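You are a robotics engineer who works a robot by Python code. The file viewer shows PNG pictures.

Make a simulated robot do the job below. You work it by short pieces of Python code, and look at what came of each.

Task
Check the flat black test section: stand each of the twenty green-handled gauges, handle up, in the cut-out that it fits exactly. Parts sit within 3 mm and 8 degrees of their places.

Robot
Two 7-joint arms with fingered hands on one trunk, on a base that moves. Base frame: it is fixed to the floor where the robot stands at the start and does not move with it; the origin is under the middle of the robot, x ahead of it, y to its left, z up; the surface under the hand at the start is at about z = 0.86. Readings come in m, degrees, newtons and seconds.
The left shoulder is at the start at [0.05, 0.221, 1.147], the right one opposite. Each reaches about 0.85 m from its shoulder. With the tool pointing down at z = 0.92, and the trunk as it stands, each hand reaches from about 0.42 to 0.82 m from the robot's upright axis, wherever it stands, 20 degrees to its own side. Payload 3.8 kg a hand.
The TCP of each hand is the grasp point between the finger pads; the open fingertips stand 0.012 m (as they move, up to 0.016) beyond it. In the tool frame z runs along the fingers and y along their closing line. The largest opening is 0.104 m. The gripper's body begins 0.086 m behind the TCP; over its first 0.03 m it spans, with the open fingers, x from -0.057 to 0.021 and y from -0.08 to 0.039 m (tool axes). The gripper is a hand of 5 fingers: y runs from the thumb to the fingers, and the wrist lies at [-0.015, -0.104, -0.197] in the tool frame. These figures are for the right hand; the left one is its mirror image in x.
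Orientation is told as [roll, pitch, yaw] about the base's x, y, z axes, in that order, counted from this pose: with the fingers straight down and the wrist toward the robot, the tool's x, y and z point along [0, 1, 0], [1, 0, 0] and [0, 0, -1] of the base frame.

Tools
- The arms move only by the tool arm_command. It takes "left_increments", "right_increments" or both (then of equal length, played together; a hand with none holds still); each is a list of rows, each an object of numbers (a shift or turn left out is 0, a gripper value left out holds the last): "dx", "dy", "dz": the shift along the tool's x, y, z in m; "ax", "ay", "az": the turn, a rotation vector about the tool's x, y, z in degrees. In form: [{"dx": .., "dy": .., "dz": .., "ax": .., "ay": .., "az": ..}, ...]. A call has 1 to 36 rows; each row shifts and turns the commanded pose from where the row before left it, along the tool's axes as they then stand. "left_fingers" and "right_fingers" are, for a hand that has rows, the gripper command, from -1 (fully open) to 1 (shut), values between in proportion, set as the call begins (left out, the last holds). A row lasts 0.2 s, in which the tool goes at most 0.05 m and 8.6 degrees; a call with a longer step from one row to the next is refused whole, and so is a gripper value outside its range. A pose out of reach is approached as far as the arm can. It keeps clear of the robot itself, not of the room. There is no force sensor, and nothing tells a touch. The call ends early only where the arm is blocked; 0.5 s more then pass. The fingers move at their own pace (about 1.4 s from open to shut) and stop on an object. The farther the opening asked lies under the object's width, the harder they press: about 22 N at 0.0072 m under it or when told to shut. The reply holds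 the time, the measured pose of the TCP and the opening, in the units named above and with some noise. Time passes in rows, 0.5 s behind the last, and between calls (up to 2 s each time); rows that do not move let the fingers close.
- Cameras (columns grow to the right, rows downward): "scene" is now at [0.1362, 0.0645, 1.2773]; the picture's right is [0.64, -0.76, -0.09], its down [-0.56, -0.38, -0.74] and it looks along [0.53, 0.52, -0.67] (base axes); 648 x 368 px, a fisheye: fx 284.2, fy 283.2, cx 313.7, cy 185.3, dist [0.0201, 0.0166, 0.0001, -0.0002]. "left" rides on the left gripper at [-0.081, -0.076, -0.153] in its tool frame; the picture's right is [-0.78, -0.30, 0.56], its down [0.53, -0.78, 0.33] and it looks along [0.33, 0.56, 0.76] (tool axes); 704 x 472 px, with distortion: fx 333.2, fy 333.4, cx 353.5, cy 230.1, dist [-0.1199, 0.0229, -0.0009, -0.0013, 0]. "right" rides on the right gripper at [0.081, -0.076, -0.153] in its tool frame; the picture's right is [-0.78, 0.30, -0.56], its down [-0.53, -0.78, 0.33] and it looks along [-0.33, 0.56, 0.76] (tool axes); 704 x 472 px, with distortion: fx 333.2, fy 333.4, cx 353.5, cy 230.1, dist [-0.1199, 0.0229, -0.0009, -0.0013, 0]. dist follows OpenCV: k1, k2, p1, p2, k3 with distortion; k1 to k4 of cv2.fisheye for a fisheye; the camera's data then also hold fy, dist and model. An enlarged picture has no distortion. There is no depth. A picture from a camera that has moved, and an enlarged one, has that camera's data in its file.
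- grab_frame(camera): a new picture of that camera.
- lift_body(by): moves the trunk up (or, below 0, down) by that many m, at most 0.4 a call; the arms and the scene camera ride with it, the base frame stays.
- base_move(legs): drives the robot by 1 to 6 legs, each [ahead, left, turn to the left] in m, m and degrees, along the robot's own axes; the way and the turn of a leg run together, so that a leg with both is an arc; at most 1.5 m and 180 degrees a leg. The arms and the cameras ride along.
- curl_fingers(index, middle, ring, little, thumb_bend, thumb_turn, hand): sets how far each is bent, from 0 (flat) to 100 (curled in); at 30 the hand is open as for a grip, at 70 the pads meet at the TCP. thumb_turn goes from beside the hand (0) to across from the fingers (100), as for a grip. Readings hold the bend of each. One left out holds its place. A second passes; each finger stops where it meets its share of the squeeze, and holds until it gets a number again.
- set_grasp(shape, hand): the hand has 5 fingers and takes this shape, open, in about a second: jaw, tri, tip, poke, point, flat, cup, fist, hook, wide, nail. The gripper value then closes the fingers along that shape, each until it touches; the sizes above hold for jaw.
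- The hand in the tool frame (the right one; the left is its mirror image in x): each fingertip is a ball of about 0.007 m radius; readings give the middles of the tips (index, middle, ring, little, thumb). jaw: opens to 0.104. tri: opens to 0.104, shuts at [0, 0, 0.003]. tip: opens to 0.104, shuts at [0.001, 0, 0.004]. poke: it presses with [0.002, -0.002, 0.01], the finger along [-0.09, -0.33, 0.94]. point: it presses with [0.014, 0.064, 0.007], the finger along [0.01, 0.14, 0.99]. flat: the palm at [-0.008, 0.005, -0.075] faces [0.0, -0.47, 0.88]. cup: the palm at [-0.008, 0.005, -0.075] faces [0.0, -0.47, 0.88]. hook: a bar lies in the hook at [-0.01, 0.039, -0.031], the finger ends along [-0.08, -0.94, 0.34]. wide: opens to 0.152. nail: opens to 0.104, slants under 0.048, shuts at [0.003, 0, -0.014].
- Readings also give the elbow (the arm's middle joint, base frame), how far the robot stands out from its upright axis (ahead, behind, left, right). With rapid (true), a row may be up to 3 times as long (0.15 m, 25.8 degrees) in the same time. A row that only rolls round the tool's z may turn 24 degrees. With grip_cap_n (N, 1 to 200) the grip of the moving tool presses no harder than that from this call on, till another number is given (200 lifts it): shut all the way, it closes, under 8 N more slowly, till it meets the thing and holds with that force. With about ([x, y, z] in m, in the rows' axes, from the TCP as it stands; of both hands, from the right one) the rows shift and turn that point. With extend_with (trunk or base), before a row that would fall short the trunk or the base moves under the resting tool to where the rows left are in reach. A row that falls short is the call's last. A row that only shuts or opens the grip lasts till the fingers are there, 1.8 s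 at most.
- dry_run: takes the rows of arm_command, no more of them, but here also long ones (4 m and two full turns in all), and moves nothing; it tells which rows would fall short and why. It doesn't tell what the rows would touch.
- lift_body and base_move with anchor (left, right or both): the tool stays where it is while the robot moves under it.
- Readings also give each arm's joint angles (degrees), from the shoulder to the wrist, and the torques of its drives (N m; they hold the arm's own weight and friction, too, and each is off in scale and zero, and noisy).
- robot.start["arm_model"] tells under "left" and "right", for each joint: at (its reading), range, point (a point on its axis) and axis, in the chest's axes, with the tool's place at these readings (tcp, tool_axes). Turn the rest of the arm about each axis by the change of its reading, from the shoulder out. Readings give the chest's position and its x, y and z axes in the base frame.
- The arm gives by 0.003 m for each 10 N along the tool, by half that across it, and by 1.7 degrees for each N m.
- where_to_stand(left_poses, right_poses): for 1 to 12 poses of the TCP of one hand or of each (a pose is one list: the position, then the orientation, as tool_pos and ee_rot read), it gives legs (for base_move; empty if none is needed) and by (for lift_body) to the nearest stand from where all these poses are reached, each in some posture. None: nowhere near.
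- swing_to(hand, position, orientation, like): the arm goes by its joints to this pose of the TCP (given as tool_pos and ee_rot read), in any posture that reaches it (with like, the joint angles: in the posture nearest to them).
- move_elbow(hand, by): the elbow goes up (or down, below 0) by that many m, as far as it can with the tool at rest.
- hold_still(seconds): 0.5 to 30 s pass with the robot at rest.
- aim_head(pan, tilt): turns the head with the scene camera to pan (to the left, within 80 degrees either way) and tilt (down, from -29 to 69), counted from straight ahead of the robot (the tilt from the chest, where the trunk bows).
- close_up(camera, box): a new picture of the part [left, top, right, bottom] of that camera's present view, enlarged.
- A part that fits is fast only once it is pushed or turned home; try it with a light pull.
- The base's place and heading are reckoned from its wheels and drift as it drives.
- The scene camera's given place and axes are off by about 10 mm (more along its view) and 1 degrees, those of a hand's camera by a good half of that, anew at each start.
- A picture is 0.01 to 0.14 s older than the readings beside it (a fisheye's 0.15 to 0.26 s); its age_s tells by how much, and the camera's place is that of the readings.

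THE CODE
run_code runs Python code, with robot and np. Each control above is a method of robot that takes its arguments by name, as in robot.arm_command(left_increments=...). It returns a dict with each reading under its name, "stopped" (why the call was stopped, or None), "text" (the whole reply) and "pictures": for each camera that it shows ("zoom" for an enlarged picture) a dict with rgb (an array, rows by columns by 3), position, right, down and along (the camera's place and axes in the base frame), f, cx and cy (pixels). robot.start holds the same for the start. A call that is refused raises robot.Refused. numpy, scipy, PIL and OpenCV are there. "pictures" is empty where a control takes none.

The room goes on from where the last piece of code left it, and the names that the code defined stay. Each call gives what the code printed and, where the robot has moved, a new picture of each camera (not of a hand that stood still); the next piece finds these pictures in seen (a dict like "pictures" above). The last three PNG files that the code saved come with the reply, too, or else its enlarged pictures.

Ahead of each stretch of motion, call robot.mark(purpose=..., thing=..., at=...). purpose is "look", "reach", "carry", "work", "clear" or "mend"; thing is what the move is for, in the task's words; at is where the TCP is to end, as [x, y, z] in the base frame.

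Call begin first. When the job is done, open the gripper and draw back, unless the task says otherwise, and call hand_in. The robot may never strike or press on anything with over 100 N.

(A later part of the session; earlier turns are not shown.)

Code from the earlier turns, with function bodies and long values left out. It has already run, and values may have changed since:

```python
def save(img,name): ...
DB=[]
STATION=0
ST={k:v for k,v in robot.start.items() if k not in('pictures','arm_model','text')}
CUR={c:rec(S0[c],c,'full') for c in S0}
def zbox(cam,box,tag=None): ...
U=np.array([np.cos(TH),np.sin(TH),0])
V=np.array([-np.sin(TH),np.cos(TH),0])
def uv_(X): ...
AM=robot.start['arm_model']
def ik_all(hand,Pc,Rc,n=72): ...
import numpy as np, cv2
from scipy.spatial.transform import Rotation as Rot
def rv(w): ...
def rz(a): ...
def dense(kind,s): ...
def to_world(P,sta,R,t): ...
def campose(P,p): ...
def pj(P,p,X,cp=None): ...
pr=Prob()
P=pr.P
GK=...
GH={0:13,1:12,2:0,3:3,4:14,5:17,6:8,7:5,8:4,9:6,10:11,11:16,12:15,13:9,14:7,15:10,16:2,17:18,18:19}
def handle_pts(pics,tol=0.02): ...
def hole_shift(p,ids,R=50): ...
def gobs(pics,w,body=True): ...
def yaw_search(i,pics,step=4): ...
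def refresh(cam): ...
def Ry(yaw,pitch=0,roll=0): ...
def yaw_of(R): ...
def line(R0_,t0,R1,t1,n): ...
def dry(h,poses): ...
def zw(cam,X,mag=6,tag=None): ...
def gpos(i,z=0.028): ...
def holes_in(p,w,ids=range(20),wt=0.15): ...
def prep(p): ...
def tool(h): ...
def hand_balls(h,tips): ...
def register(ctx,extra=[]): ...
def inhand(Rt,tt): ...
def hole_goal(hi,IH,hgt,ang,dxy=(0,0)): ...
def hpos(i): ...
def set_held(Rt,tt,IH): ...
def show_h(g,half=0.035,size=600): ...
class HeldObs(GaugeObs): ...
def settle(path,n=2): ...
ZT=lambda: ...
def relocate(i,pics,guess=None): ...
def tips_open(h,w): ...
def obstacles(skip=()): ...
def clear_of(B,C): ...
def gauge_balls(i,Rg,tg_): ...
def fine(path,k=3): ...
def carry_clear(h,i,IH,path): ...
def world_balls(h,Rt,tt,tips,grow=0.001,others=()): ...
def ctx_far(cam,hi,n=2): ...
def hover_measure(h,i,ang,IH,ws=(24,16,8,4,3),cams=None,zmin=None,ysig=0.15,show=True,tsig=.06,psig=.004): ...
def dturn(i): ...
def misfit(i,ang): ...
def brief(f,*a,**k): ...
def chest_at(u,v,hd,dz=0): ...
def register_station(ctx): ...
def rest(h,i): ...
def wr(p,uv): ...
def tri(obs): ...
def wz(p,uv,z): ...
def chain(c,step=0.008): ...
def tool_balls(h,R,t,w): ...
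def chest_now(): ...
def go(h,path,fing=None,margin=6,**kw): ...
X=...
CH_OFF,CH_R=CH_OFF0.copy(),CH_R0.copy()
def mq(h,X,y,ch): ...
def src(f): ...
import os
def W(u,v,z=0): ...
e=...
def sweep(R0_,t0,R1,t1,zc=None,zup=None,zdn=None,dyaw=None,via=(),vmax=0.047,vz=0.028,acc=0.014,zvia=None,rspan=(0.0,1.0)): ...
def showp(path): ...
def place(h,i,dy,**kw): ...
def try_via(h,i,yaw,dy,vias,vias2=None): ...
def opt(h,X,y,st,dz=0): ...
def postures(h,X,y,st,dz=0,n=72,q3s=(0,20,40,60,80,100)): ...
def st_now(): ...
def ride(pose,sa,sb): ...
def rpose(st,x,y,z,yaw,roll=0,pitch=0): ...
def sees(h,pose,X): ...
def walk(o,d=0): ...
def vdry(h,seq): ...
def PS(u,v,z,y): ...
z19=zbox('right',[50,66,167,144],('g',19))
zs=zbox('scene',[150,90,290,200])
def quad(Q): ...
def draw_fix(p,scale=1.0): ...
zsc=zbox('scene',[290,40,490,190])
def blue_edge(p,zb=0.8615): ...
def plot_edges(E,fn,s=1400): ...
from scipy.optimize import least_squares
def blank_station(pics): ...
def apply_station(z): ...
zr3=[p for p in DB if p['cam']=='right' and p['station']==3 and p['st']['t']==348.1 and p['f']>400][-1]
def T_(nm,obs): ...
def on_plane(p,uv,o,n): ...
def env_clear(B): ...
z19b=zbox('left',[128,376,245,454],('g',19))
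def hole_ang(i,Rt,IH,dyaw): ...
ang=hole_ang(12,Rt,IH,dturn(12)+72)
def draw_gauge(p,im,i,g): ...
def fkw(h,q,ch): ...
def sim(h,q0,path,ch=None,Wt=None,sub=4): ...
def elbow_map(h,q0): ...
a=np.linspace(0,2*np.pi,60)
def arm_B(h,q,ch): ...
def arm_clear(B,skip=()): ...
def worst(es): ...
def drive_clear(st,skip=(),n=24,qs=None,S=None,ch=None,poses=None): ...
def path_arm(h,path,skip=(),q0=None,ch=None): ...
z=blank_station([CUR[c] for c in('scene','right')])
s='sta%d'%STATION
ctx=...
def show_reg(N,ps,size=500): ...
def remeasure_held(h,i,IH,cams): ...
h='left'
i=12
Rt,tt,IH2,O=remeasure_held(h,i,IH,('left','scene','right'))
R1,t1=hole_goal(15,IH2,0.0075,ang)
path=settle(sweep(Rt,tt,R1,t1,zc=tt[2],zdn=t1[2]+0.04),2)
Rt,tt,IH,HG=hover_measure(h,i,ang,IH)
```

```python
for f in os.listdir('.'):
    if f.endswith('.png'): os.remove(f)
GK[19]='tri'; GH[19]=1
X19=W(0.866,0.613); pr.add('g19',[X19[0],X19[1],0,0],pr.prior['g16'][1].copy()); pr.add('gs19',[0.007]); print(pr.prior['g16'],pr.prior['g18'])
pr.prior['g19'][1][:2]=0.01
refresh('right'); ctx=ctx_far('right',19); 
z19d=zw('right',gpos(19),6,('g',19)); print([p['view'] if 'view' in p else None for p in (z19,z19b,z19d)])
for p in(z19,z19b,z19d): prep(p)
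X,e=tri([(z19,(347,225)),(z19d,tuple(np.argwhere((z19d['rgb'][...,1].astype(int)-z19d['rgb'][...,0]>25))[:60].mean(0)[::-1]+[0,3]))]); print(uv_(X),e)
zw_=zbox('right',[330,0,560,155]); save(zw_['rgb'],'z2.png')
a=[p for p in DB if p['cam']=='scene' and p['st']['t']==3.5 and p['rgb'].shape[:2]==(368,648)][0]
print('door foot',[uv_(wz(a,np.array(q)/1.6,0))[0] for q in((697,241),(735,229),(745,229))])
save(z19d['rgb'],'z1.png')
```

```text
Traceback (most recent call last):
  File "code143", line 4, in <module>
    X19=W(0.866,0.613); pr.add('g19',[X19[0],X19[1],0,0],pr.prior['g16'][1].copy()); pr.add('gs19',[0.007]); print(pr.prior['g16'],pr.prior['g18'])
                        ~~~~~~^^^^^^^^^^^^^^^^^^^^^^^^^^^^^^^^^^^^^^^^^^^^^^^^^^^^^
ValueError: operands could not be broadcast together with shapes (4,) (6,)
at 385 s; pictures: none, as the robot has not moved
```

```python
print(P['g16'],pr.prior['g16'],pr.prior['g18'])
sg=pr.prior['g18'][1].copy(); sg[:2]=0.01; sg[3]=3
pr.add('g19',[X19[0],X19[1],0,0,0,0],sg); pr.add('gs19',[0.007])
refresh('right'); z19d=zw('right',gpos(19),6,('g',19))
for p in(z19,z19b,z19d): prep(p)
zw_=zbox('right',[330,0,560,155]); save(zw_['rgb'],'z2.png')
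a=[p for p in DB if p['cam']=='scene' and p['st']['t']==3.5 and p['rgb'].shape[:2]==(368,648)][0]
print('door foot',[uv_(wz(a,np.array(q)/1.6,0))[0] for q in((697,241),(735,229),(745,229))])
save(z19d['rgb'],'z1.png'); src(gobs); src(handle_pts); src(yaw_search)
```

```text
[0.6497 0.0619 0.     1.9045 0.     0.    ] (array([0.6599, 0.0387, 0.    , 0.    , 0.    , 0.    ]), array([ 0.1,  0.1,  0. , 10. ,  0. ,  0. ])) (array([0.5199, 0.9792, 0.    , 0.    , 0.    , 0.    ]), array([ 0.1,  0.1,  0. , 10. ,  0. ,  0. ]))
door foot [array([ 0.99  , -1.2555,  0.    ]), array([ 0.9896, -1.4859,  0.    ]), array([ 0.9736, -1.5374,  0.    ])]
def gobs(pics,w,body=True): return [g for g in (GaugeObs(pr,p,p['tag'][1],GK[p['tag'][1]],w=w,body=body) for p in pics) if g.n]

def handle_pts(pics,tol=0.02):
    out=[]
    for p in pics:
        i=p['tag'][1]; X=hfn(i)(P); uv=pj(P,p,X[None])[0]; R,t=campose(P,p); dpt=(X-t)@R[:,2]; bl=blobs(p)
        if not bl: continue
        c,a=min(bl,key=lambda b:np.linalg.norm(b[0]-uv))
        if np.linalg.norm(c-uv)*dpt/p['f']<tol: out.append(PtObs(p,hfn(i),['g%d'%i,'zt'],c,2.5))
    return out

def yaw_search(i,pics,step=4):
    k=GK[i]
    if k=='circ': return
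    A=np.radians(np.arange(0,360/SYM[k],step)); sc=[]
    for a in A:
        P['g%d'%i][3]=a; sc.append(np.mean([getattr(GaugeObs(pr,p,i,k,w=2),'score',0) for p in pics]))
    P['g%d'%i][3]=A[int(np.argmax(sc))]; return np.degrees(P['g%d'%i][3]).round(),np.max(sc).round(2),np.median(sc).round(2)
at 385 s; pictures: z2.png, z1.png
```

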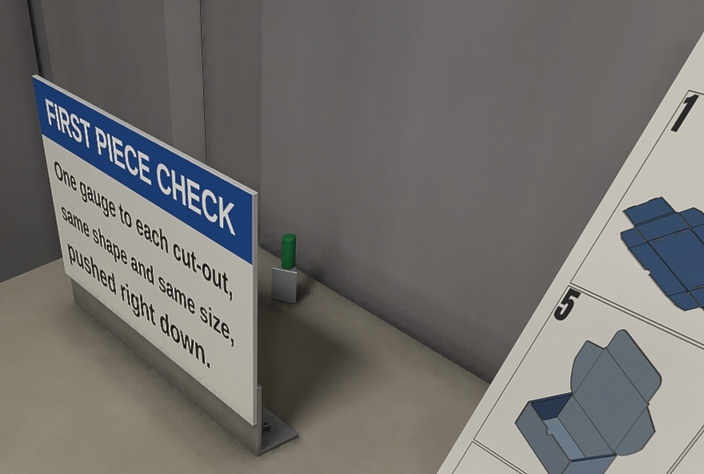

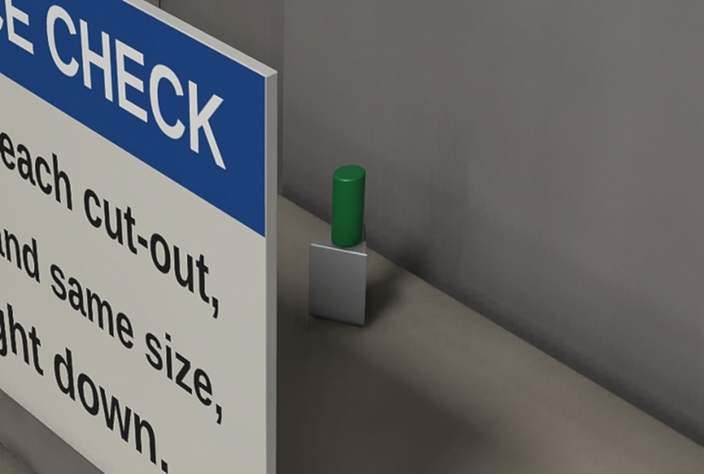

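```python
for f in os.listdir('.'):
    if f.endswith('.png'): os.remove(f)
refresh('right'); prep(CUR['right']); ctx=ctx_far('right',19)+[zw('right',hpos(1),6,('h',1))]; N=register([p for p in ctx if p is not None])
print(z19d['view'],ctx[0]['view'])
O=relocate(19,[z19d,z19]); 
print(yaw_search(19,[z19d,z19,z19b],2))
for p in(z19,z19b,z19d): p['tag']=('g',19)
pr.prior['g19'][0][:]=P['g19']
for w in(12,8,5,3): O=gobs([z19d,z19,z19b],w); pr.solve(O,['g19',z19['view']],it=2)
print(uv_(gpos(19)),np.degrees(P['g19'][3]),pr.rms,[g.n for g in O],dturn(19))
def draw_g(p,i,size=470):
    im=np.clip(p['rgb'].astype(float)*1.3,0,255).astype(np.uint8); g=P['g%d'%i]
    o=dense(GK[i],P['gs%d'%i])@rz(g[3])[:2,:2].T+g[:2]; z0=ZT()+g[2]; a=np.linspace(0,2*np.pi,30); c=np.c_[np.cos(a),np.sin(a)]*0.006+g[:2]
    for X,col in((np.c_[o,np.full(len(o),z0+0.0283)],(255,0,0)),(np.c_[c,np.full(30,z0+0.0535)],(255,255,0)),(np.c_[o,np.full(len(o),z0)],(0,128,255))):
        for x,y in pj(P,p,X): cv2.circle(im,(int(round(x)),int(round(y))),1,col,-1)
    x,y=pj(P,p,gpos(i)[None])[0].astype(int); r_=170; im=np.pad(im,((r_,r_),(r_,r_),(0,0)))[y:y+2*r_,x:x+2*r_]; return cv2.resize(im,(size,size))
save(np.hstack([draw_g(p,19) for p in(z19d,z19,z19b)]),'z1.png')
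print('table edge',[uv_(wz(z19d,q,0.86))[0] for q in((285,197),(500,323),(700,445))])
```

```text
v387 v387
gauge 19 [0.8696 0.615  0.8901] 103.5 rms 0.69 [126, 123]
(np.float64(104.0), np.float64(5.18), np.float64(2.98))
[[0.8693 0.6149 0.8901]] 103.88083535129753 0.7029467549684898 [125, 120, 98] -55.66853338742064
table edge [array([0.9051, 0.7082, 0.86  ]), array([0.909 , 0.5705, 0.86  ]), array([0.9101, 0.4626, 0.86  ])]
at 385 s; pictures: z1.png
```

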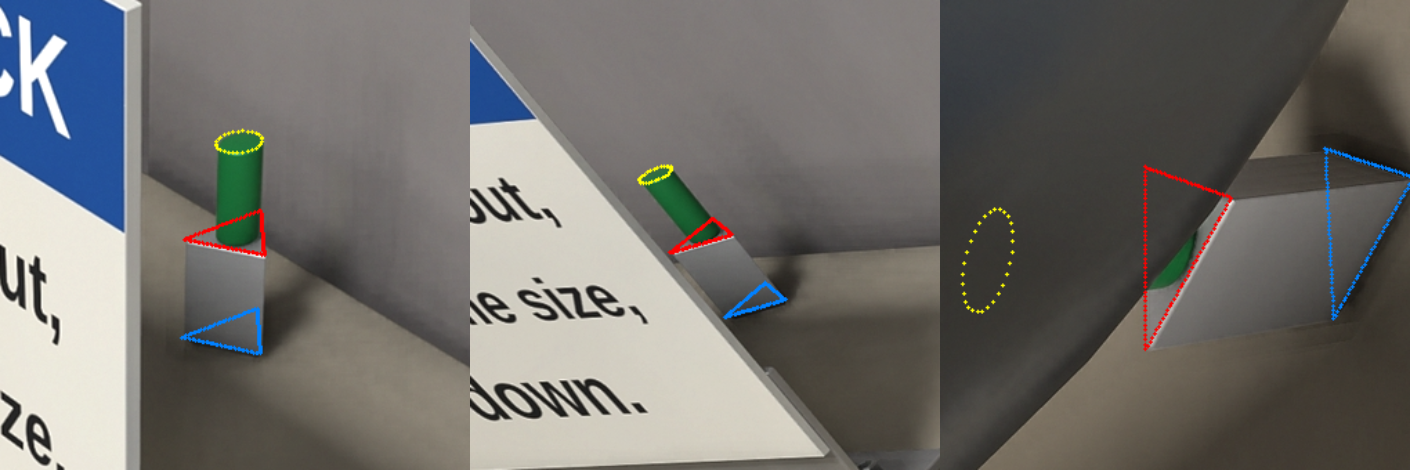

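```python
os.remove('z1.png')
def br(p,k=1.6): return np.clip((p['rgb'].astype(float)-30)*k*1.3,0,255).astype(np.uint8)
zs6=zbox('scene',[380,20,500,140]); prep(zs6); prep(zw_); prep(zs)
save(np.hstack([br(zw_),br(zr3)]),'z1.png'); save(np.hstack([br(zs),br(zs6)]),'z2.png')
for p in(zw_,zr3,zs,zs6): print(uv_(campose(P,p)[1]))
```

```text
[[ 0.4269 -0.0003  1.2822]]
[[0.1264 0.4989 1.0563]]
[[0.1246 0.1336 1.2833]]
[[0.0474 0.1583 1.3291]]
at 385 s; pictures: z1.png, z2.png
```

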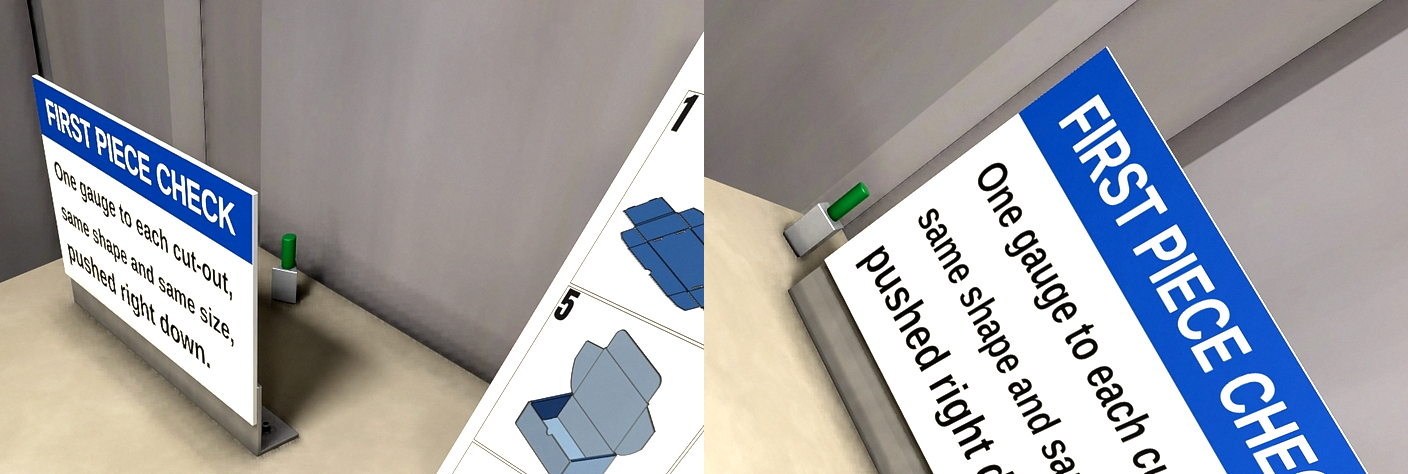

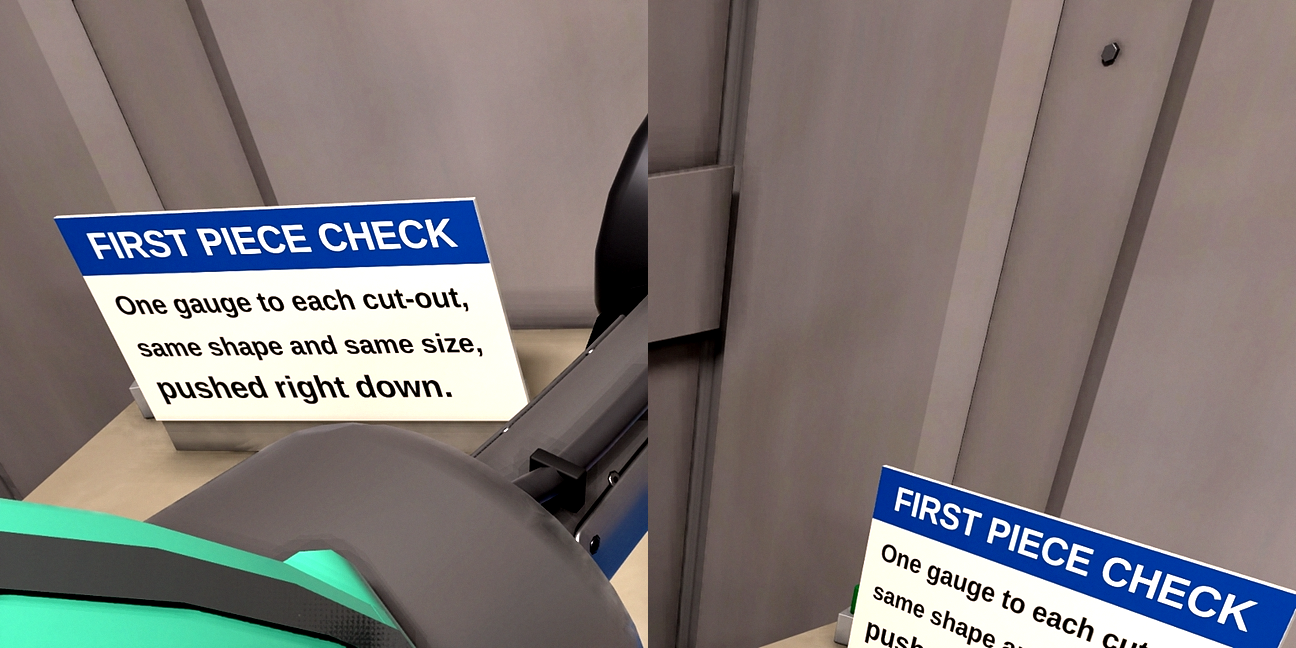

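```python
for f in os.listdir('.'):
    if f.endswith('.png'): os.remove(f)
def tri2(obs):
    A=np.zeros((2,2)); b=np.zeros(2); L=[]
    for p,uv in obs:
        t,d=wr(p,uv); d=d[:2]/np.linalg.norm(d[:2]); n=np.array([-d[1],d[0]]); A+=np.outer(n,n); b+=n*(n@t[:2]); L.append((n,t[:2]))
    X=np.linalg.solve(A,b); return uv_(np.r_[X,0])[0,:2],[round(float(n@(X-t))*1000,1) for n,t in L]
print('junction post/wall',tri2([(zw_,(261,60)),(zw_,(260,180)),(zr3,(1300-704,95)),(zr3,(1400-704,35)),(zs,(240,105)),(zs6,(1140-648,255))]))
print('post front edge',tri2([(zr3,(1300-704,50)),(zs,(225,105)),(zs6,(1122-648,255))]))
print('seam',tri2([(zw_,(203,60)),(zr3,(1122-704,12)),(zs,(119,105)),(zs6,(1008-648,255))]))
print('left edge',tri2([(zw_,(168,60)),(zr3,(1000-704,42)),(zs,(70,105)),(zs6,(968-648,255))]))
```

```text
junction post/wall (array([0.9109, 0.7204]), [0.9, 0.7, 0.1, 1.1, -3.8, 1.3])
post front edge (array([0.9318, 0.7509]), [-0.7, -2.9, 3.6])
seam (array([0.9311, 0.8485]), [1.0, 0.5, -3.5, 2.1])
left edge (array([0.9124, 0.8788]), [-1.3, -2.8, -2.7, 6.6])
at 385 s; pictures: none, as the robot has not moved
```

```python
def pose_of(p,h):
    st=p['st']; R=Rot.from_euler('xyz',st[h+'_ee_rot'],degrees=True).as_matrix()@Ry(0); return to_world(P,p['station'],R,np.array(st[h+'_tool_pos']))
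def draw_balls(p,im,B,sc=1,off=(0,0),col=(255,0,0)):
    Rc,tc=campose(P,p); uv=pj(P,p,B[:,:3])
    for (x,y),b in zip(uv,B): cv2.circle(im,(int((x+.5-off[0])*sc),int((y+.5-off[1])*sc)),int(b[3]*p['f']/((b[:3]-tc)@Rc[:,2])*sc),col,1)
def side(p,h,box,sc):
    R,t=pose_of(p,h); im=np.clip(p['rgb'].astype(float)*1.5,0,255).astype(np.uint8)[box[1]:box[3],box[0]:box[2]]; im=cv2.resize(im,None,fx=sc,fy=sc,interpolation=cv2.INTER_CUBIC); raw=im.copy()
    B=tool_balls(h,R,t,p['st'][h+'_width'])[::2]; m=np.zeros(im.shape[:2],np.uint8); Rc,tc=campose(P,p)
    for (x,y),b in zip(pj(P,p,B[:,:3]),B): cv2.circle(m,(int((x+.5-box[0])*sc),int((y+.5-box[1])*sc)),int(b[3]*p['f']/((b[:3]-tc)@Rc[:,2])*sc),255,-1)
    cv2.drawContours(im,cv2.findContours(m,cv2.RETR_LIST,cv2.CHAIN_APPROX_NONE)[0],-1,(255,0,0),1)
    T=np.array(p['st'][h+'_fingertips'])@R.T+t
    for x,y in pj(P,p,T): cv2.circle(im,(int((x+.5-box[0])*sc),int((y+.5-box[1])*sc)),3,(255,255,0),-1)
    print('view dir in tool',(R.T@(t-tc)/np.linalg.norm(t-tc)).round(2)); return im
save(side(zsc,'left',(300,0,648,330),2.8),'z1.png')
zh=zw('right',tool('left')[1]+[0,0,0.11],3.2); prep(zh); save(side(zh,'left',(0,0,704,474),1.7),'z2.png')
print(tips_open('left',0.024),ST['left_fingertips'])
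```

```text
view dir in tool [0.94 0.14 0.3 ]
view dir in tool [0.67 0.56 0.49]
[[-0.009   0.0186  0.0044]
 [ 0.0087  0.019   0.004 ]
 [ 0.0257 -0.007  -0.056 ]
 [ 0.0364 -0.008  -0.0616]
 [ 0.     -0.0203  0.0034]] [[-0.0077, 0.0187, 0.004], [0.0084, 0.0189, 0.0035], [0.0251, -0.0052, -0.0573], [0.0364, -0.0081, -0.0636], [0.0, -0.0197, 0.0038]]
at 385 s; pictures: z1.png, z2.png
```

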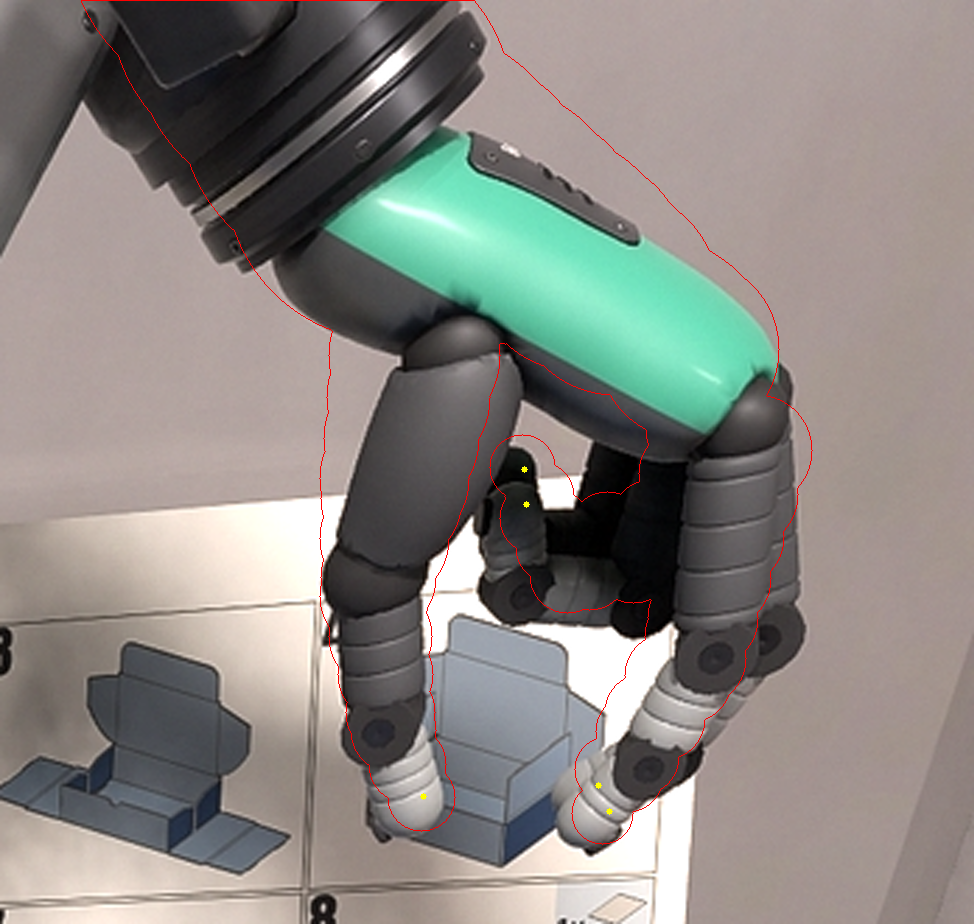

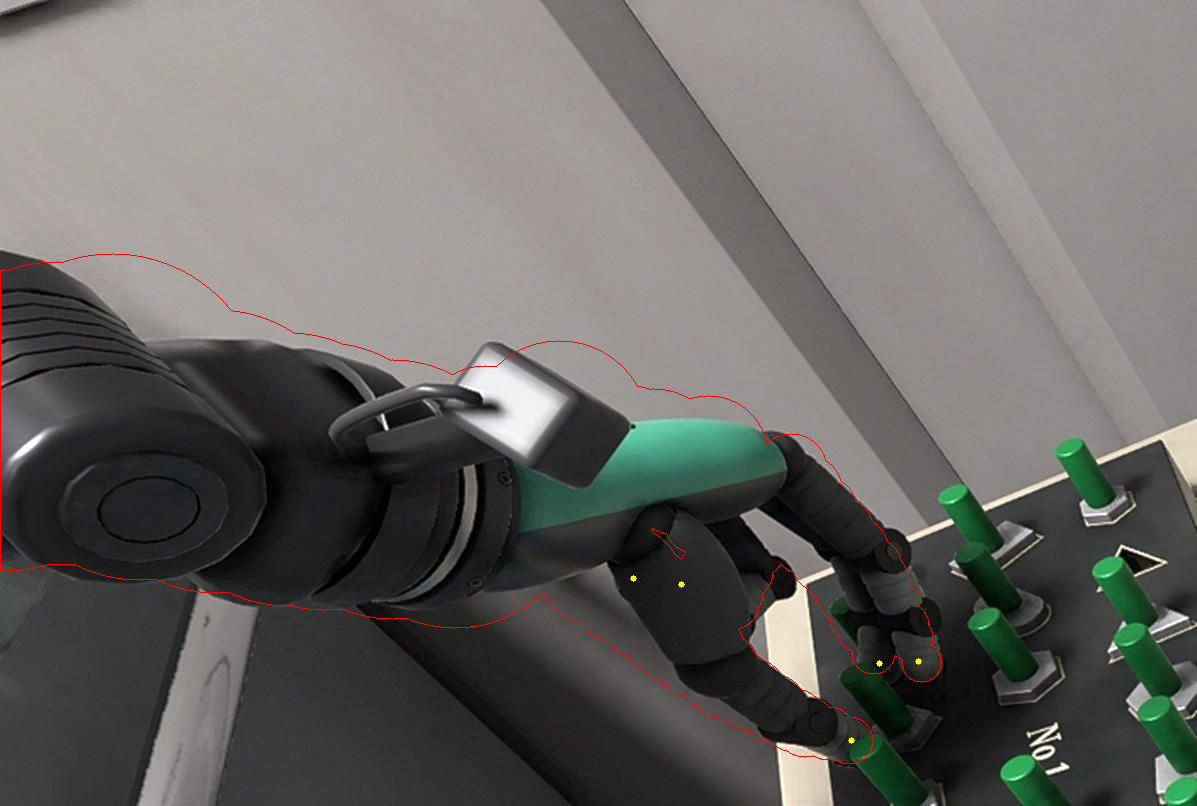

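```python
for f in os.listdir('.'):
    if f.endswith('.png'): os.remove(f)
R_,t_=pose_of(zsc,'left')
def back(px,xt,sh=(0,0)):
    uv=(np.array(px)+sh)/2.8+[300,0]-0.5; o,d=wr(zsc,uv); o=R_.T@(o-t_); d=R_.T@d; return ((o+d*(xt-o[0])/d[0])*1000).round(1)
sh=np.array([17,-2])
for nm,px,x in[('thumb tip c',(406,797),0),('index tip c',(590,815),-.008),('index PIP c',(715,655),-.009),('index PIP out',(760,660),-.009),('mid PIP c',(768,635),.003),('mid PIP out',(805,632),.009),('idx DIP c',(648,768),-.012),('mid DIP out',(701,762),.009),('mid MCP out',(794,385),.009),('idx MCP c',(748,415),-.009),('idx MCP out',(790,410),-.009),('ring PIP',(640,605),.026),('thumb out',(325,580),0),('flange',(205,232),.015),('flange2',(135,155),.015),('flange top',(487,45),.015)]:
    print(nm,back(px,x,sh))
print(zsc['st']['left_fingertips'],zsc['st']['left_bend'])
zz=[p for p in DB if p['cam']=='scene' and p['f']>400 and p['tag'] is not None and p['tag'][0]=='held'][-8:]; print([(p['st']['t']) for p in zz])
```

```text
thumb tip c [  0.  -19.7   2.7]
index tip c [-8.  19.4  4.5]
index PIP c [ -9.   35.9 -31. ]
index PIP out [ -9.   44.9 -29.7]
mid PIP c [  3.   47.8 -31.7]
mid PIP out [  9.   56.2 -30.6]
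idx DIP c [-12.   28.   -7.4]
mid DIP out [ 9.  42.8 -2.1]
mid MCP out [  9.   40.8 -80.8]
idx MCP c [ -9.   30.1 -78.8]
idx MCP out [ -9.   37.5 -79.3]
ring PIP [ 26.   25.1 -33.2]
thumb out [  0.  -45.7 -47.4]
flange [  15.   -81.  -117.6]
flange2 [  15.   -97.5 -133.4]
flange top [  15.   -30.3 -146.6]
[[-0.0089, 0.0196, 0.004], [0.0091, 0.0193, 0.0037], [0.0245, -0.007, -0.0562], [0.0361, -0.0077, -0.0614], [0.0001, -0.0195, 0.003]] [61.0, 61.0, 95.0, 96.0, 62.0, 100.0]
[342.6, 343.8, 345.3, 374.8, 377.5, 379.0, 380.5, 382.2]
at 385 s; pictures: none, as the robot has not moved
```

```python
WALL_U=0.911
def body_balls(h,w):
    s=1 if h=='right' else -1; T=tips_open(h,w); L=[]
    for f,(dip,pip,mcp) in enumerate([((.028,-.0074),(.036,-.031),(.030,-.079)),((.035,-.005),(.047,-.031),(.032,-.081))]):
        t=T[f]; e=t[1]-.019
        L.append(chain([(t,.0078),([t[0],dip[0]+.85*e,dip[1]],.008),([t[0],pip[0]+.5*e,pip[1]],.0095),([t[0]*1.1,mcp[0],mcp[1]],.0105)],.004))
    t=T[4]; L.append(chain([(t,.0085),(t+[0,-.008,-.014],.0095),([0,t[1]*.5-.025,-.045],.012),([0,-.030,-.068],.016),([-.003*s,-.026,-.092],.017)],.004))
    for f in(2,3):
        t=T[f]; L.append(chain([(t,.008),(t+[0,-.001,.020],.0085),(t+[0,.033,.023],.0095),([t[0]*1.1,.028,-.083],.0105)],.004))
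    for x in(.004,-.018,-.038): L.append(chain([([x*s,.022,-.085],.018),([x*s*.8,-.01,-.106],.021),([(-.015+(x+.017)*.4)*s,-.04,-.122],.027)]))
    L.append(chain([([-.015*s,-.058,-.135],.036),([-.015*s,-.078,-.162],.038),([-.015*s,-.104,-.197],.036)]))
    L.append(chain([([-.035*s,-.104,-.197],.036),([.005*s,-.104,-.197],.036)]))
    L.append(chain([([.087*s,-.086,-.166],.025),([.05*s,-.088,-.172],.012),([.01*s,-.075,-.158],.012)]))
    return np.vstack(L)
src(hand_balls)
_hb=hand_balls
def hand_clear(h,R,t,w,skip=()): return clear_of(tool_balls(h,R,t,w),obstacles(skip))
save(np.hstack([side(zsc,'left',(300,0,648,330),2.0),side(zh,'left',(0,0,704,471),1.402)[:660]]),'z1.png')
def ch_of(st): ch=chest_now(); Cc,Cp=ride((ch[1],ch[0]),st_now(),st); return Cp,Cc
def RP(y,pitch=0,lean=0):
    """yaw rel. table; pitch: fingers away from the wrist; lean: top of the hand toward the table's front"""
    R=Ry(17+y); return rv(-V*np.radians(lean))@R@Rot.from_euler('x',-pitch,degrees=True).as_matrix()
print((RP(0,10)[:,2]@U).round(2),(RP(0,0,10)[:,2]@U).round(2))
def q4_of(X,R,ch):
    q,E=ik_all('left',ch[1].T@(X-ch[0]),ch[1].T@R,12); return round(float(np.median(q[:,3]))) if len(q) else -1
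for st in[(-0.035,0.30,-24),(-0.035,0.32,-24),(-0.015,0.30,-24),(-0.015,0.32,-24)]:
    print(st,'raised',[(y,p_,q4_of(gpos(18,0.045),RP(y,p_),ch_of(st))) for y,p_ in((-10,0),(0,0),(0,6),(8,6))],'normal',[(y,p_,q4_of(gpos(18,0.045),RP(y,p_),chest_at(*st))) for y,p_ in((-10,0),(0,0),(0,6),(8,6))])
for y,p_ in((-10,0),(-5,0),(0,0),(-5,6),(0,6),(8,6),(15,6),(15,10)): print(y,p_,min(env_clear(tool_balls('left',RP(y,p_),gpos(18,dz),0.024))['sign'] for dz in(0.045,0.06,0.08,0.11)),end='; ')
print(ST['stands out'],uv_(gpos(18)))
```

```text
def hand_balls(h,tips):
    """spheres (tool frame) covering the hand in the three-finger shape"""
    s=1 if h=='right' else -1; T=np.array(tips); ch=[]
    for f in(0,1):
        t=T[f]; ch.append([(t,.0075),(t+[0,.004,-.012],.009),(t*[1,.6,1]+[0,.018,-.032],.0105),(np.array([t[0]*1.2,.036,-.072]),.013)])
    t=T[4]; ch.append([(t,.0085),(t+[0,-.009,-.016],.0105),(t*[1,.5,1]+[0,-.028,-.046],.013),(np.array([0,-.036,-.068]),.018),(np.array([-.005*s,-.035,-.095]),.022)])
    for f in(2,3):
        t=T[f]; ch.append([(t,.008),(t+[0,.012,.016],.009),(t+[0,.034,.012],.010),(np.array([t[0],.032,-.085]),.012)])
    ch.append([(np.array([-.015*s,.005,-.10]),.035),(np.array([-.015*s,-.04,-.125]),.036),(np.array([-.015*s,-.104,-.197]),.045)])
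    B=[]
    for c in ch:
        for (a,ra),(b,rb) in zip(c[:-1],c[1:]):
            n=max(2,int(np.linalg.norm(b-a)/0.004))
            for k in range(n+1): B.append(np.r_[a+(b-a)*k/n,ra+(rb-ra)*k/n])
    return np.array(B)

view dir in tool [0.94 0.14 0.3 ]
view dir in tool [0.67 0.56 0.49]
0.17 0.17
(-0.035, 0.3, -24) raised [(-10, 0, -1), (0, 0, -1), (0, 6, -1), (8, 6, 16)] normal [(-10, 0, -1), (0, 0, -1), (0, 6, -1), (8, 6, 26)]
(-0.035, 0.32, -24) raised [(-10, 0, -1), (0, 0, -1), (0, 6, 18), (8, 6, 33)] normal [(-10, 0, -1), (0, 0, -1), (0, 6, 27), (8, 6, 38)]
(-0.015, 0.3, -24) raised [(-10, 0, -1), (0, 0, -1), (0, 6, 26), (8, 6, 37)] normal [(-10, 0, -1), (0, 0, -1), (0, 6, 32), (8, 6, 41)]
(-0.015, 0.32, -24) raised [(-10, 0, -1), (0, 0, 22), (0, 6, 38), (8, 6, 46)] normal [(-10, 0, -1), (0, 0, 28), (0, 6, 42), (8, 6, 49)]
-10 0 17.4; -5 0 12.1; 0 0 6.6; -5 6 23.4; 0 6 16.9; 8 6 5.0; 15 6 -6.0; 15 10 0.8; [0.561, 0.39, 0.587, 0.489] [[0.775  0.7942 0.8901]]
at 385 s; pictures: z1.png
```

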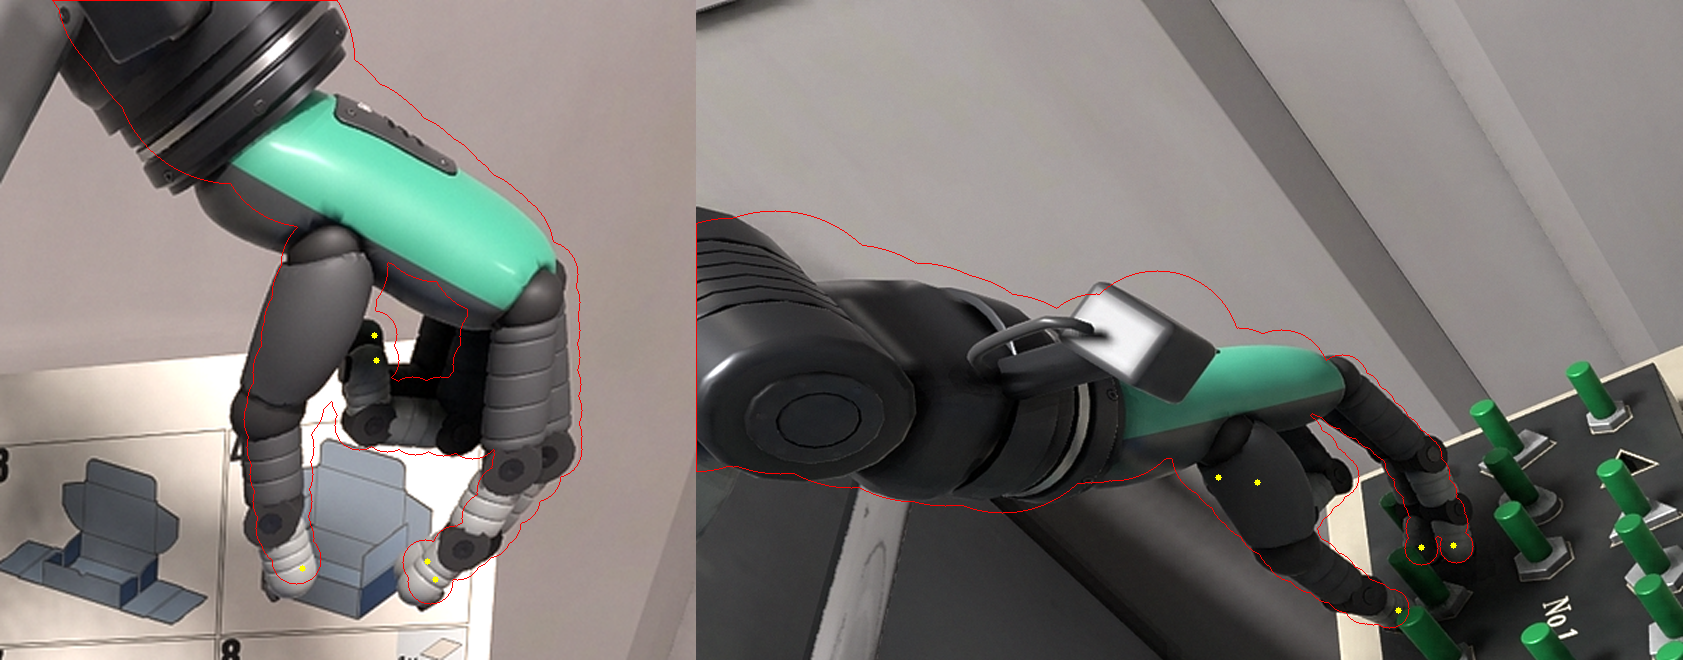

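```python
for f in os.listdir('.'):
    if f.endswith('.png'): os.remove(f)
def rgrid(p,zs=(0.0,0.2),sc=1.5):
    p=prep(p); st=p['st']; x,y,hd=st['robot x, y, heading']; R,t=to_world(P,p['station'],rz(np.radians(hd)),np.array([x,y,0.])); im=cv2.resize(np.clip(p['rgb'].astype(float)*1.8,0,255).astype(np.uint8),None,fx=sc,fy=sc)
    Rc,tc=campose(P,p); a=np.radians(np.arange(0,360,3))
    for z,col in zip(zs,((255,0,0),(255,255,0))):
        for r_ in(0.31,0.37):
            X=np.c_[r_*np.cos(a),r_*np.sin(a),np.full(len(a),z)]@R.T+t; d=(X-tc)@Rc; ok=(d[:,2]>0.05)&(np.abs(d[:,:2]/d[:,2:]).max(1)<1.4)
            for (u_,v_),aa in zip(pj(P,p,X[ok]),np.degrees(a[ok])):
                cv2.circle(im,(int(u_*sc),int(v_*sc)),1,col,-1)
                if round(aa)%30==0 and r_>0.35 and z>0: cv2.putText(im,'%d'%round(aa),(int(u_*sc),int(v_*sc)),0,0.5,col,1)
    print(st['t'],uv_(t)[0],hd,st['trunk travel left (down, up)'],st['stands out']); return im
Lb=[p for p in DB if p['cam']=='left' and p['f']<400 and p['along'][1]<-0.5]
print([(p['st']['t'],np.round(p['position'],2).tolist()) for p in Lb])
save(rgrid([p for p in Lb if abs(p['st']['t']-208.9)<.1][0]),'z1.png'); save(rgrid([p for p in Lb if abs(p['st']['t']-60.5)<.1][0]),'z2.png')
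print(sorted({(p['st']['trunk travel left (down, up)'][0],p['st']['stands out'][1]) for p in DB}))
```

```text
[(59.1, [0.09, 0.65, 1.09]), (60.5, [0.11, 0.67, 1.09]), (61.6, [0.1, 0.67, 1.09]), (63.1, [0.1, 0.67, 1.08]), (64.4, [0.11, 0.67, 1.06]), (65.9, [0.11, 0.67, 1.06]), (78.3, [-0.03, 0.65, 1.08]), (79.8, [-0.03, 0.66, 1.08]), (81.3, [-0.02, 0.66, 1.08]), (82.6, [-0.02, 0.66, 1.08]), (83.9, [-0.01, 0.67, 1.08]), (85.4, [-0.02, 0.67, 1.08]), (86.7, [-0.01, 0.67, 1.06]), (88.4, [-0.01, 0.67, 1.06]), (152.0, [-0.06, 0.79, 1.09]), (153.2, [-0.06, 0.79, 1.09]), (154.3, [-0.06, 0.79, 1.09]), (155.4, [-0.06, 0.79, 1.09]), (156.5, [-0.06, 0.79, 1.09]), (158.0, [-0.06, 0.79, 1.08]), (159.2, [-0.06, 0.8, 1.06]), (160.9, [-0.06, 0.8, 1.06]), (208.9, [0.01, 0.87, 1.1]), (210.4, [0.0, 0.88, 1.09]), (211.5, [0.0, 0.88, 1.09]), (213.0, [0.0, 0.88, 1.08]), (214.3, [0.0, 0.88, 1.06]), (215.8, [0.0, 0.88, 1.06])]
208.9 [-0.044   0.2731  0.    ] 16.9 [-0.325, 0.132] [0.493, 0.393, 0.584, 0.568]
60.5 [-0.1192  0.3318  0.    ] 16.6 [-0.225, 0.231] [0.571, 0.348, 0.509, 0.577]
[(-0.325, 0.393), (-0.264, 0.369), (-0.264, 0.39), (-0.225, 0.326), (-0.225, 0.348), (-0.225, 0.349), (-0.225, 0.393), (-0.224, 0.366), (-0.224, 0.369), (-0.223, 0.368)]
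at 385 s; pictures: z1.png, z2.png
```

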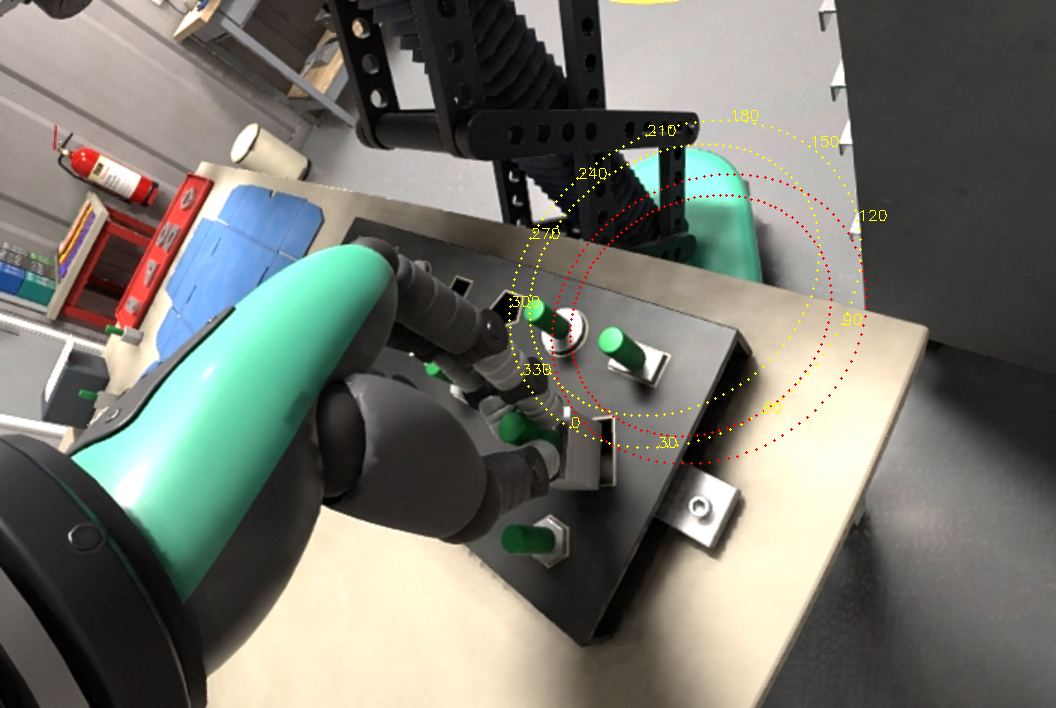

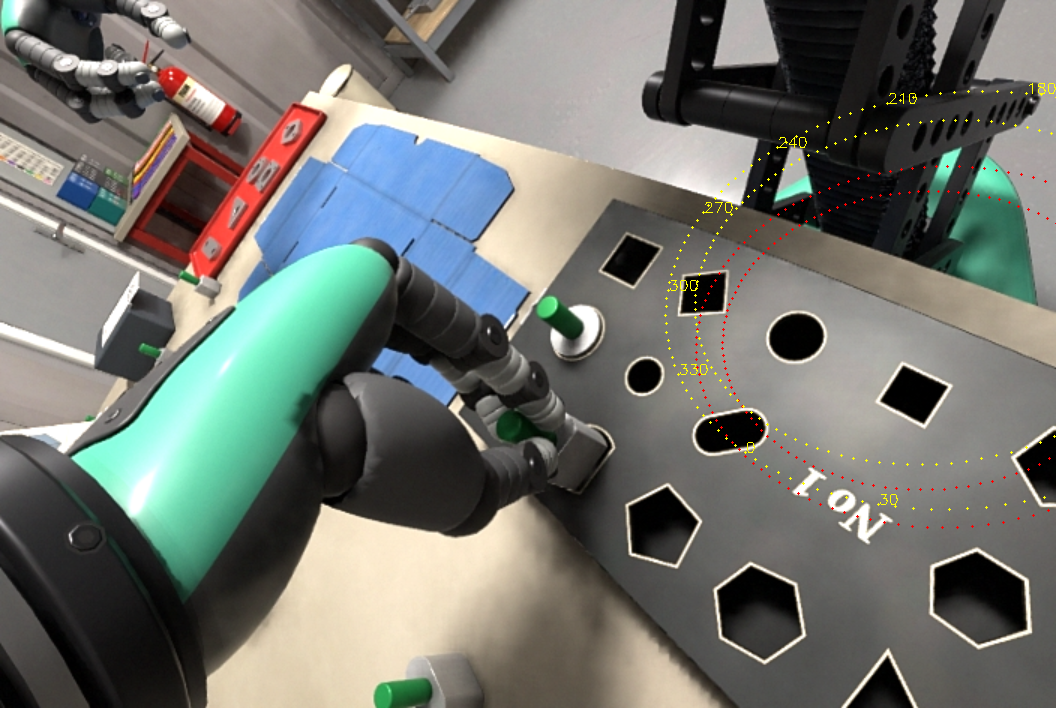

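```python
for f in os.listdir('.'):
    if f.endswith('.png'): os.remove(f)
def sym(p,L_,R__):
    st=p['st']; x,y,hd=st['robot x, y, heading']; R,t=to_world(P,p['station'],rz(np.radians(hd)),np.array([x,y,0.]))
    f=lambda a:(pj(P,p,np.array([[a[0],a[1],a[2]],[a[0],-a[1],a[2]]])@R.T+t)-np.array([L_,R__])/1.5).ravel()
    s=least_squares(f,[0.2,0.1,0.75]); return s.x.round(3),s.fun.round(1)
p208=[p for p in Lb if abs(p['st']['t']-208.9)<.1][0]; p60=[p for p in Lb if abs(p['st']['t']-60.5)<.1][0]
print('normal: roller',sym(p60,(878,145),(652,96)))
print('raised 0.1: roller',sym(p208,(478,136),(368,126)))
for p in(p60,p208):
    st=p['st']; x,y,hd=st['robot x, y, heading']; print(np.array(st['chest position'])-[x,y,0],hd)
print(CH_OFF,st_now(),ST['robot x, y, heading'],ST['chest position'])
zk=zbox('right',[60,380,240,472]); save(np.clip(zk['rgb'].astype(float)*2.5,0,255).astype(np.uint8),'z1.png')
```

```text
normal: roller (array([0.158, 0.112, 0.74 ]), array([ 0.4, -2.4, -0.6,  3.4]))
raised 0.1: roller (array([0.115, 0.119, 0.804]), array([ 0. , -0.1, -0. ,  0.1]))
[0.0095 0.0063 1.1517] 16.6
[-0.0116 -0.0048  1.255 ] 16.9
[0.0125 0.001  1.151 ] (-0.04790061464395925, 0.038896841069421394, 27.802332850670226) [-0.0463, 0.0263, 28.0] [-0.0445, 0.0273, 1.1918]
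at 385 s; pictures: z1.png
```

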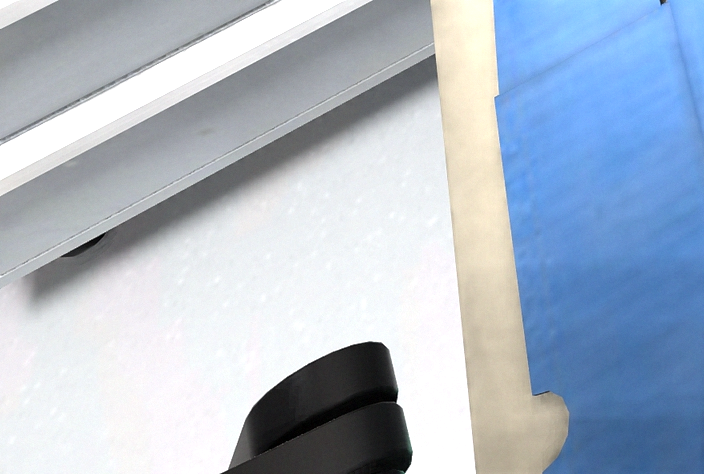

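```python
for f in os.listdir('.'):
    if f.endswith('.png'): os.remove(f)
def stands(S,st,n=20):
    """the stands along a leg's arc"""
    th=np.radians(st[2]-S[2]); d=np.array(st[:2])-S[:2]; out=[]
    for f in np.linspace(0,1,n):
        k=f if abs(th)<1e-6 else np.sin(th*f/2)/np.sin(th/2); out.append(tuple(np.array(S[:2])+k*(rz(th*(f-1)/2)[:2,:2]@d))+(S[2]+f*(st[2]-S[2]),))
    return out
def drive_chk(S,st,q,pose,h_='left',skip=(),held=None):
    es=[]
    for s in stands(S,st):
        R,t=ride(pose,S,s); B=[arm_B(h_,q,ch_of(s)),tool_balls(h_,R,t,0.024)]
        if held: B.append(gauge_balls(held[0],R@held[1][0],t+R@held[1][1]))
        es.append(arm_clear(np.vstack(B),skip))
    return worst(es)
RG=np.array(AM['left']['range'])
def leg(name,q,path,st,skip=(),w=0.024,held=None):
    ch=ch_of(st); o=sim('left',q,path,ch); Q=np.array([a[0] for a in o]); mg=np.minimum(Q-RG[:,0],RG[:,1]-Q).min(0)
    ea=worst([arm_clear(arm_B('left',a[0],ch),skip) for a in o]); eh=worst([arm_clear(tool_balls('left',R,t,w),skip) for R,t in fine(path,2)])
    print('  %-8s %2d rows q'%(name,len(path)-1),Q[-1].round(),'margin %d (J%d)'%(mg.min(),mg.argmin()+1),'elbow',uv_(o[-1][1])[0].round(2),'\n      arm',{k:float(v) for k,v in list(ea.items())[:2]},'hand',{k:float(v) for k,v in list(eh.items())[:3]}); return Q[-1]
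def fl(d): return {k:float(v) for k,v in list(d.items())[:3]}
S0=st_now(); A18=(-0.036,0.35,-24); q=np.array(ST['left_joint angles']); Rt,tt=tool('left')
Rg=RP(-3,6); G=gpos(18,0.045)
pre=ride((RP(0,3),W(0.61,0.58,1.07)),A18,S0); print('pre pose here',uv_(pre[1]),yaw_of(pre[0])-17)
p1=sweep(Rt,tt,*pre,zc=pre[1][2],zup=0.97); q1=leg('lift',q,p1,S0,(12,))
print('  drive',fl(drive_chk(S0,A18,q1,pre)),'right',fl(drive_chk(S0,A18,np.array(ST['right_joint angles']),tool('right'),'right')))
a=ride(pre,S0,A18); p2=sweep(*a,Rg,G+[0,0,0.033]+0.004*V,zc=a[1][2],zdn=0.95,via=[W(0.66,0.79)],vmax=0.04); q2=leg('reach',q1,p2,A18,(18,))
p3=line(*p2[-1],Rg,G,4); q3=leg('down',q2,p3,A18,(18,)); showp(p2)
```

```text
pre pose here [[0.1708 0.6888 1.07  ]] 51.802332850670226
  lift     11 rows q [ -11.   51.   62.  118.   45. -101.   20.] margin 12 (J6) elbow [-0.12  0.5   1.03] 
      arm {'cab': 94.0, 'gauges': 164.5} hand {'gauges': 2.5, 'plate': 8.1, 'table': 38.1}
  drive {'gauges': 30.1, 'cab': 48.6, 'plate': 59.5} right {'tray': 138.6, 'table': 158.6, 'card': 293.7}
  reach    15 rows q [  8.  72.  36.  35.  68. -57. -30.] margin 13 (J6) elbow [0.36 0.68 1.12] 
      arm {'gauges': 23.8, 'plate': 52.9} hand {'sign': 32.0, 'table': 66.1, 'wall': 82.7}
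  down      4 rows q [ 11.  70.  34.  33.  68. -53. -32.] margin 30 (J4) elbow [0.36 0.67 1.1 ] 
      arm {'sign': 66.0, 'gauges': 111.9} hand {'sign': 20.9, 'table': 33.1, 'wall': 82.7}
15 [(0.61, 0.58, 1.07, 0), (0.61, 0.59, 1.07, 0), (0.61, 0.61, 1.07, 0), (0.61, 0.64, 1.07, 0), (0.61, 0.68, 1.07, -1), (0.62, 0.72, 1.07, -1), (0.63, 0.75, 1.07, -2), (0.65, 0.78, 1.07, -2), (0.68, 0.8, 1.06, -2), (0.71, 0.8, 1.05, -3), (0.74, 0.8, 1.03, -3), (0.76, 0.8, 1.01, -3), (0.77, 0.8, 0.98, -3), (0.77, 0.8, 0.96, -3), (0.77, 0.8, 0.94, -3), (0.77, 0.8, 0.94, -3)]
at 385 s; pictures: none, as the robot has not moved
```

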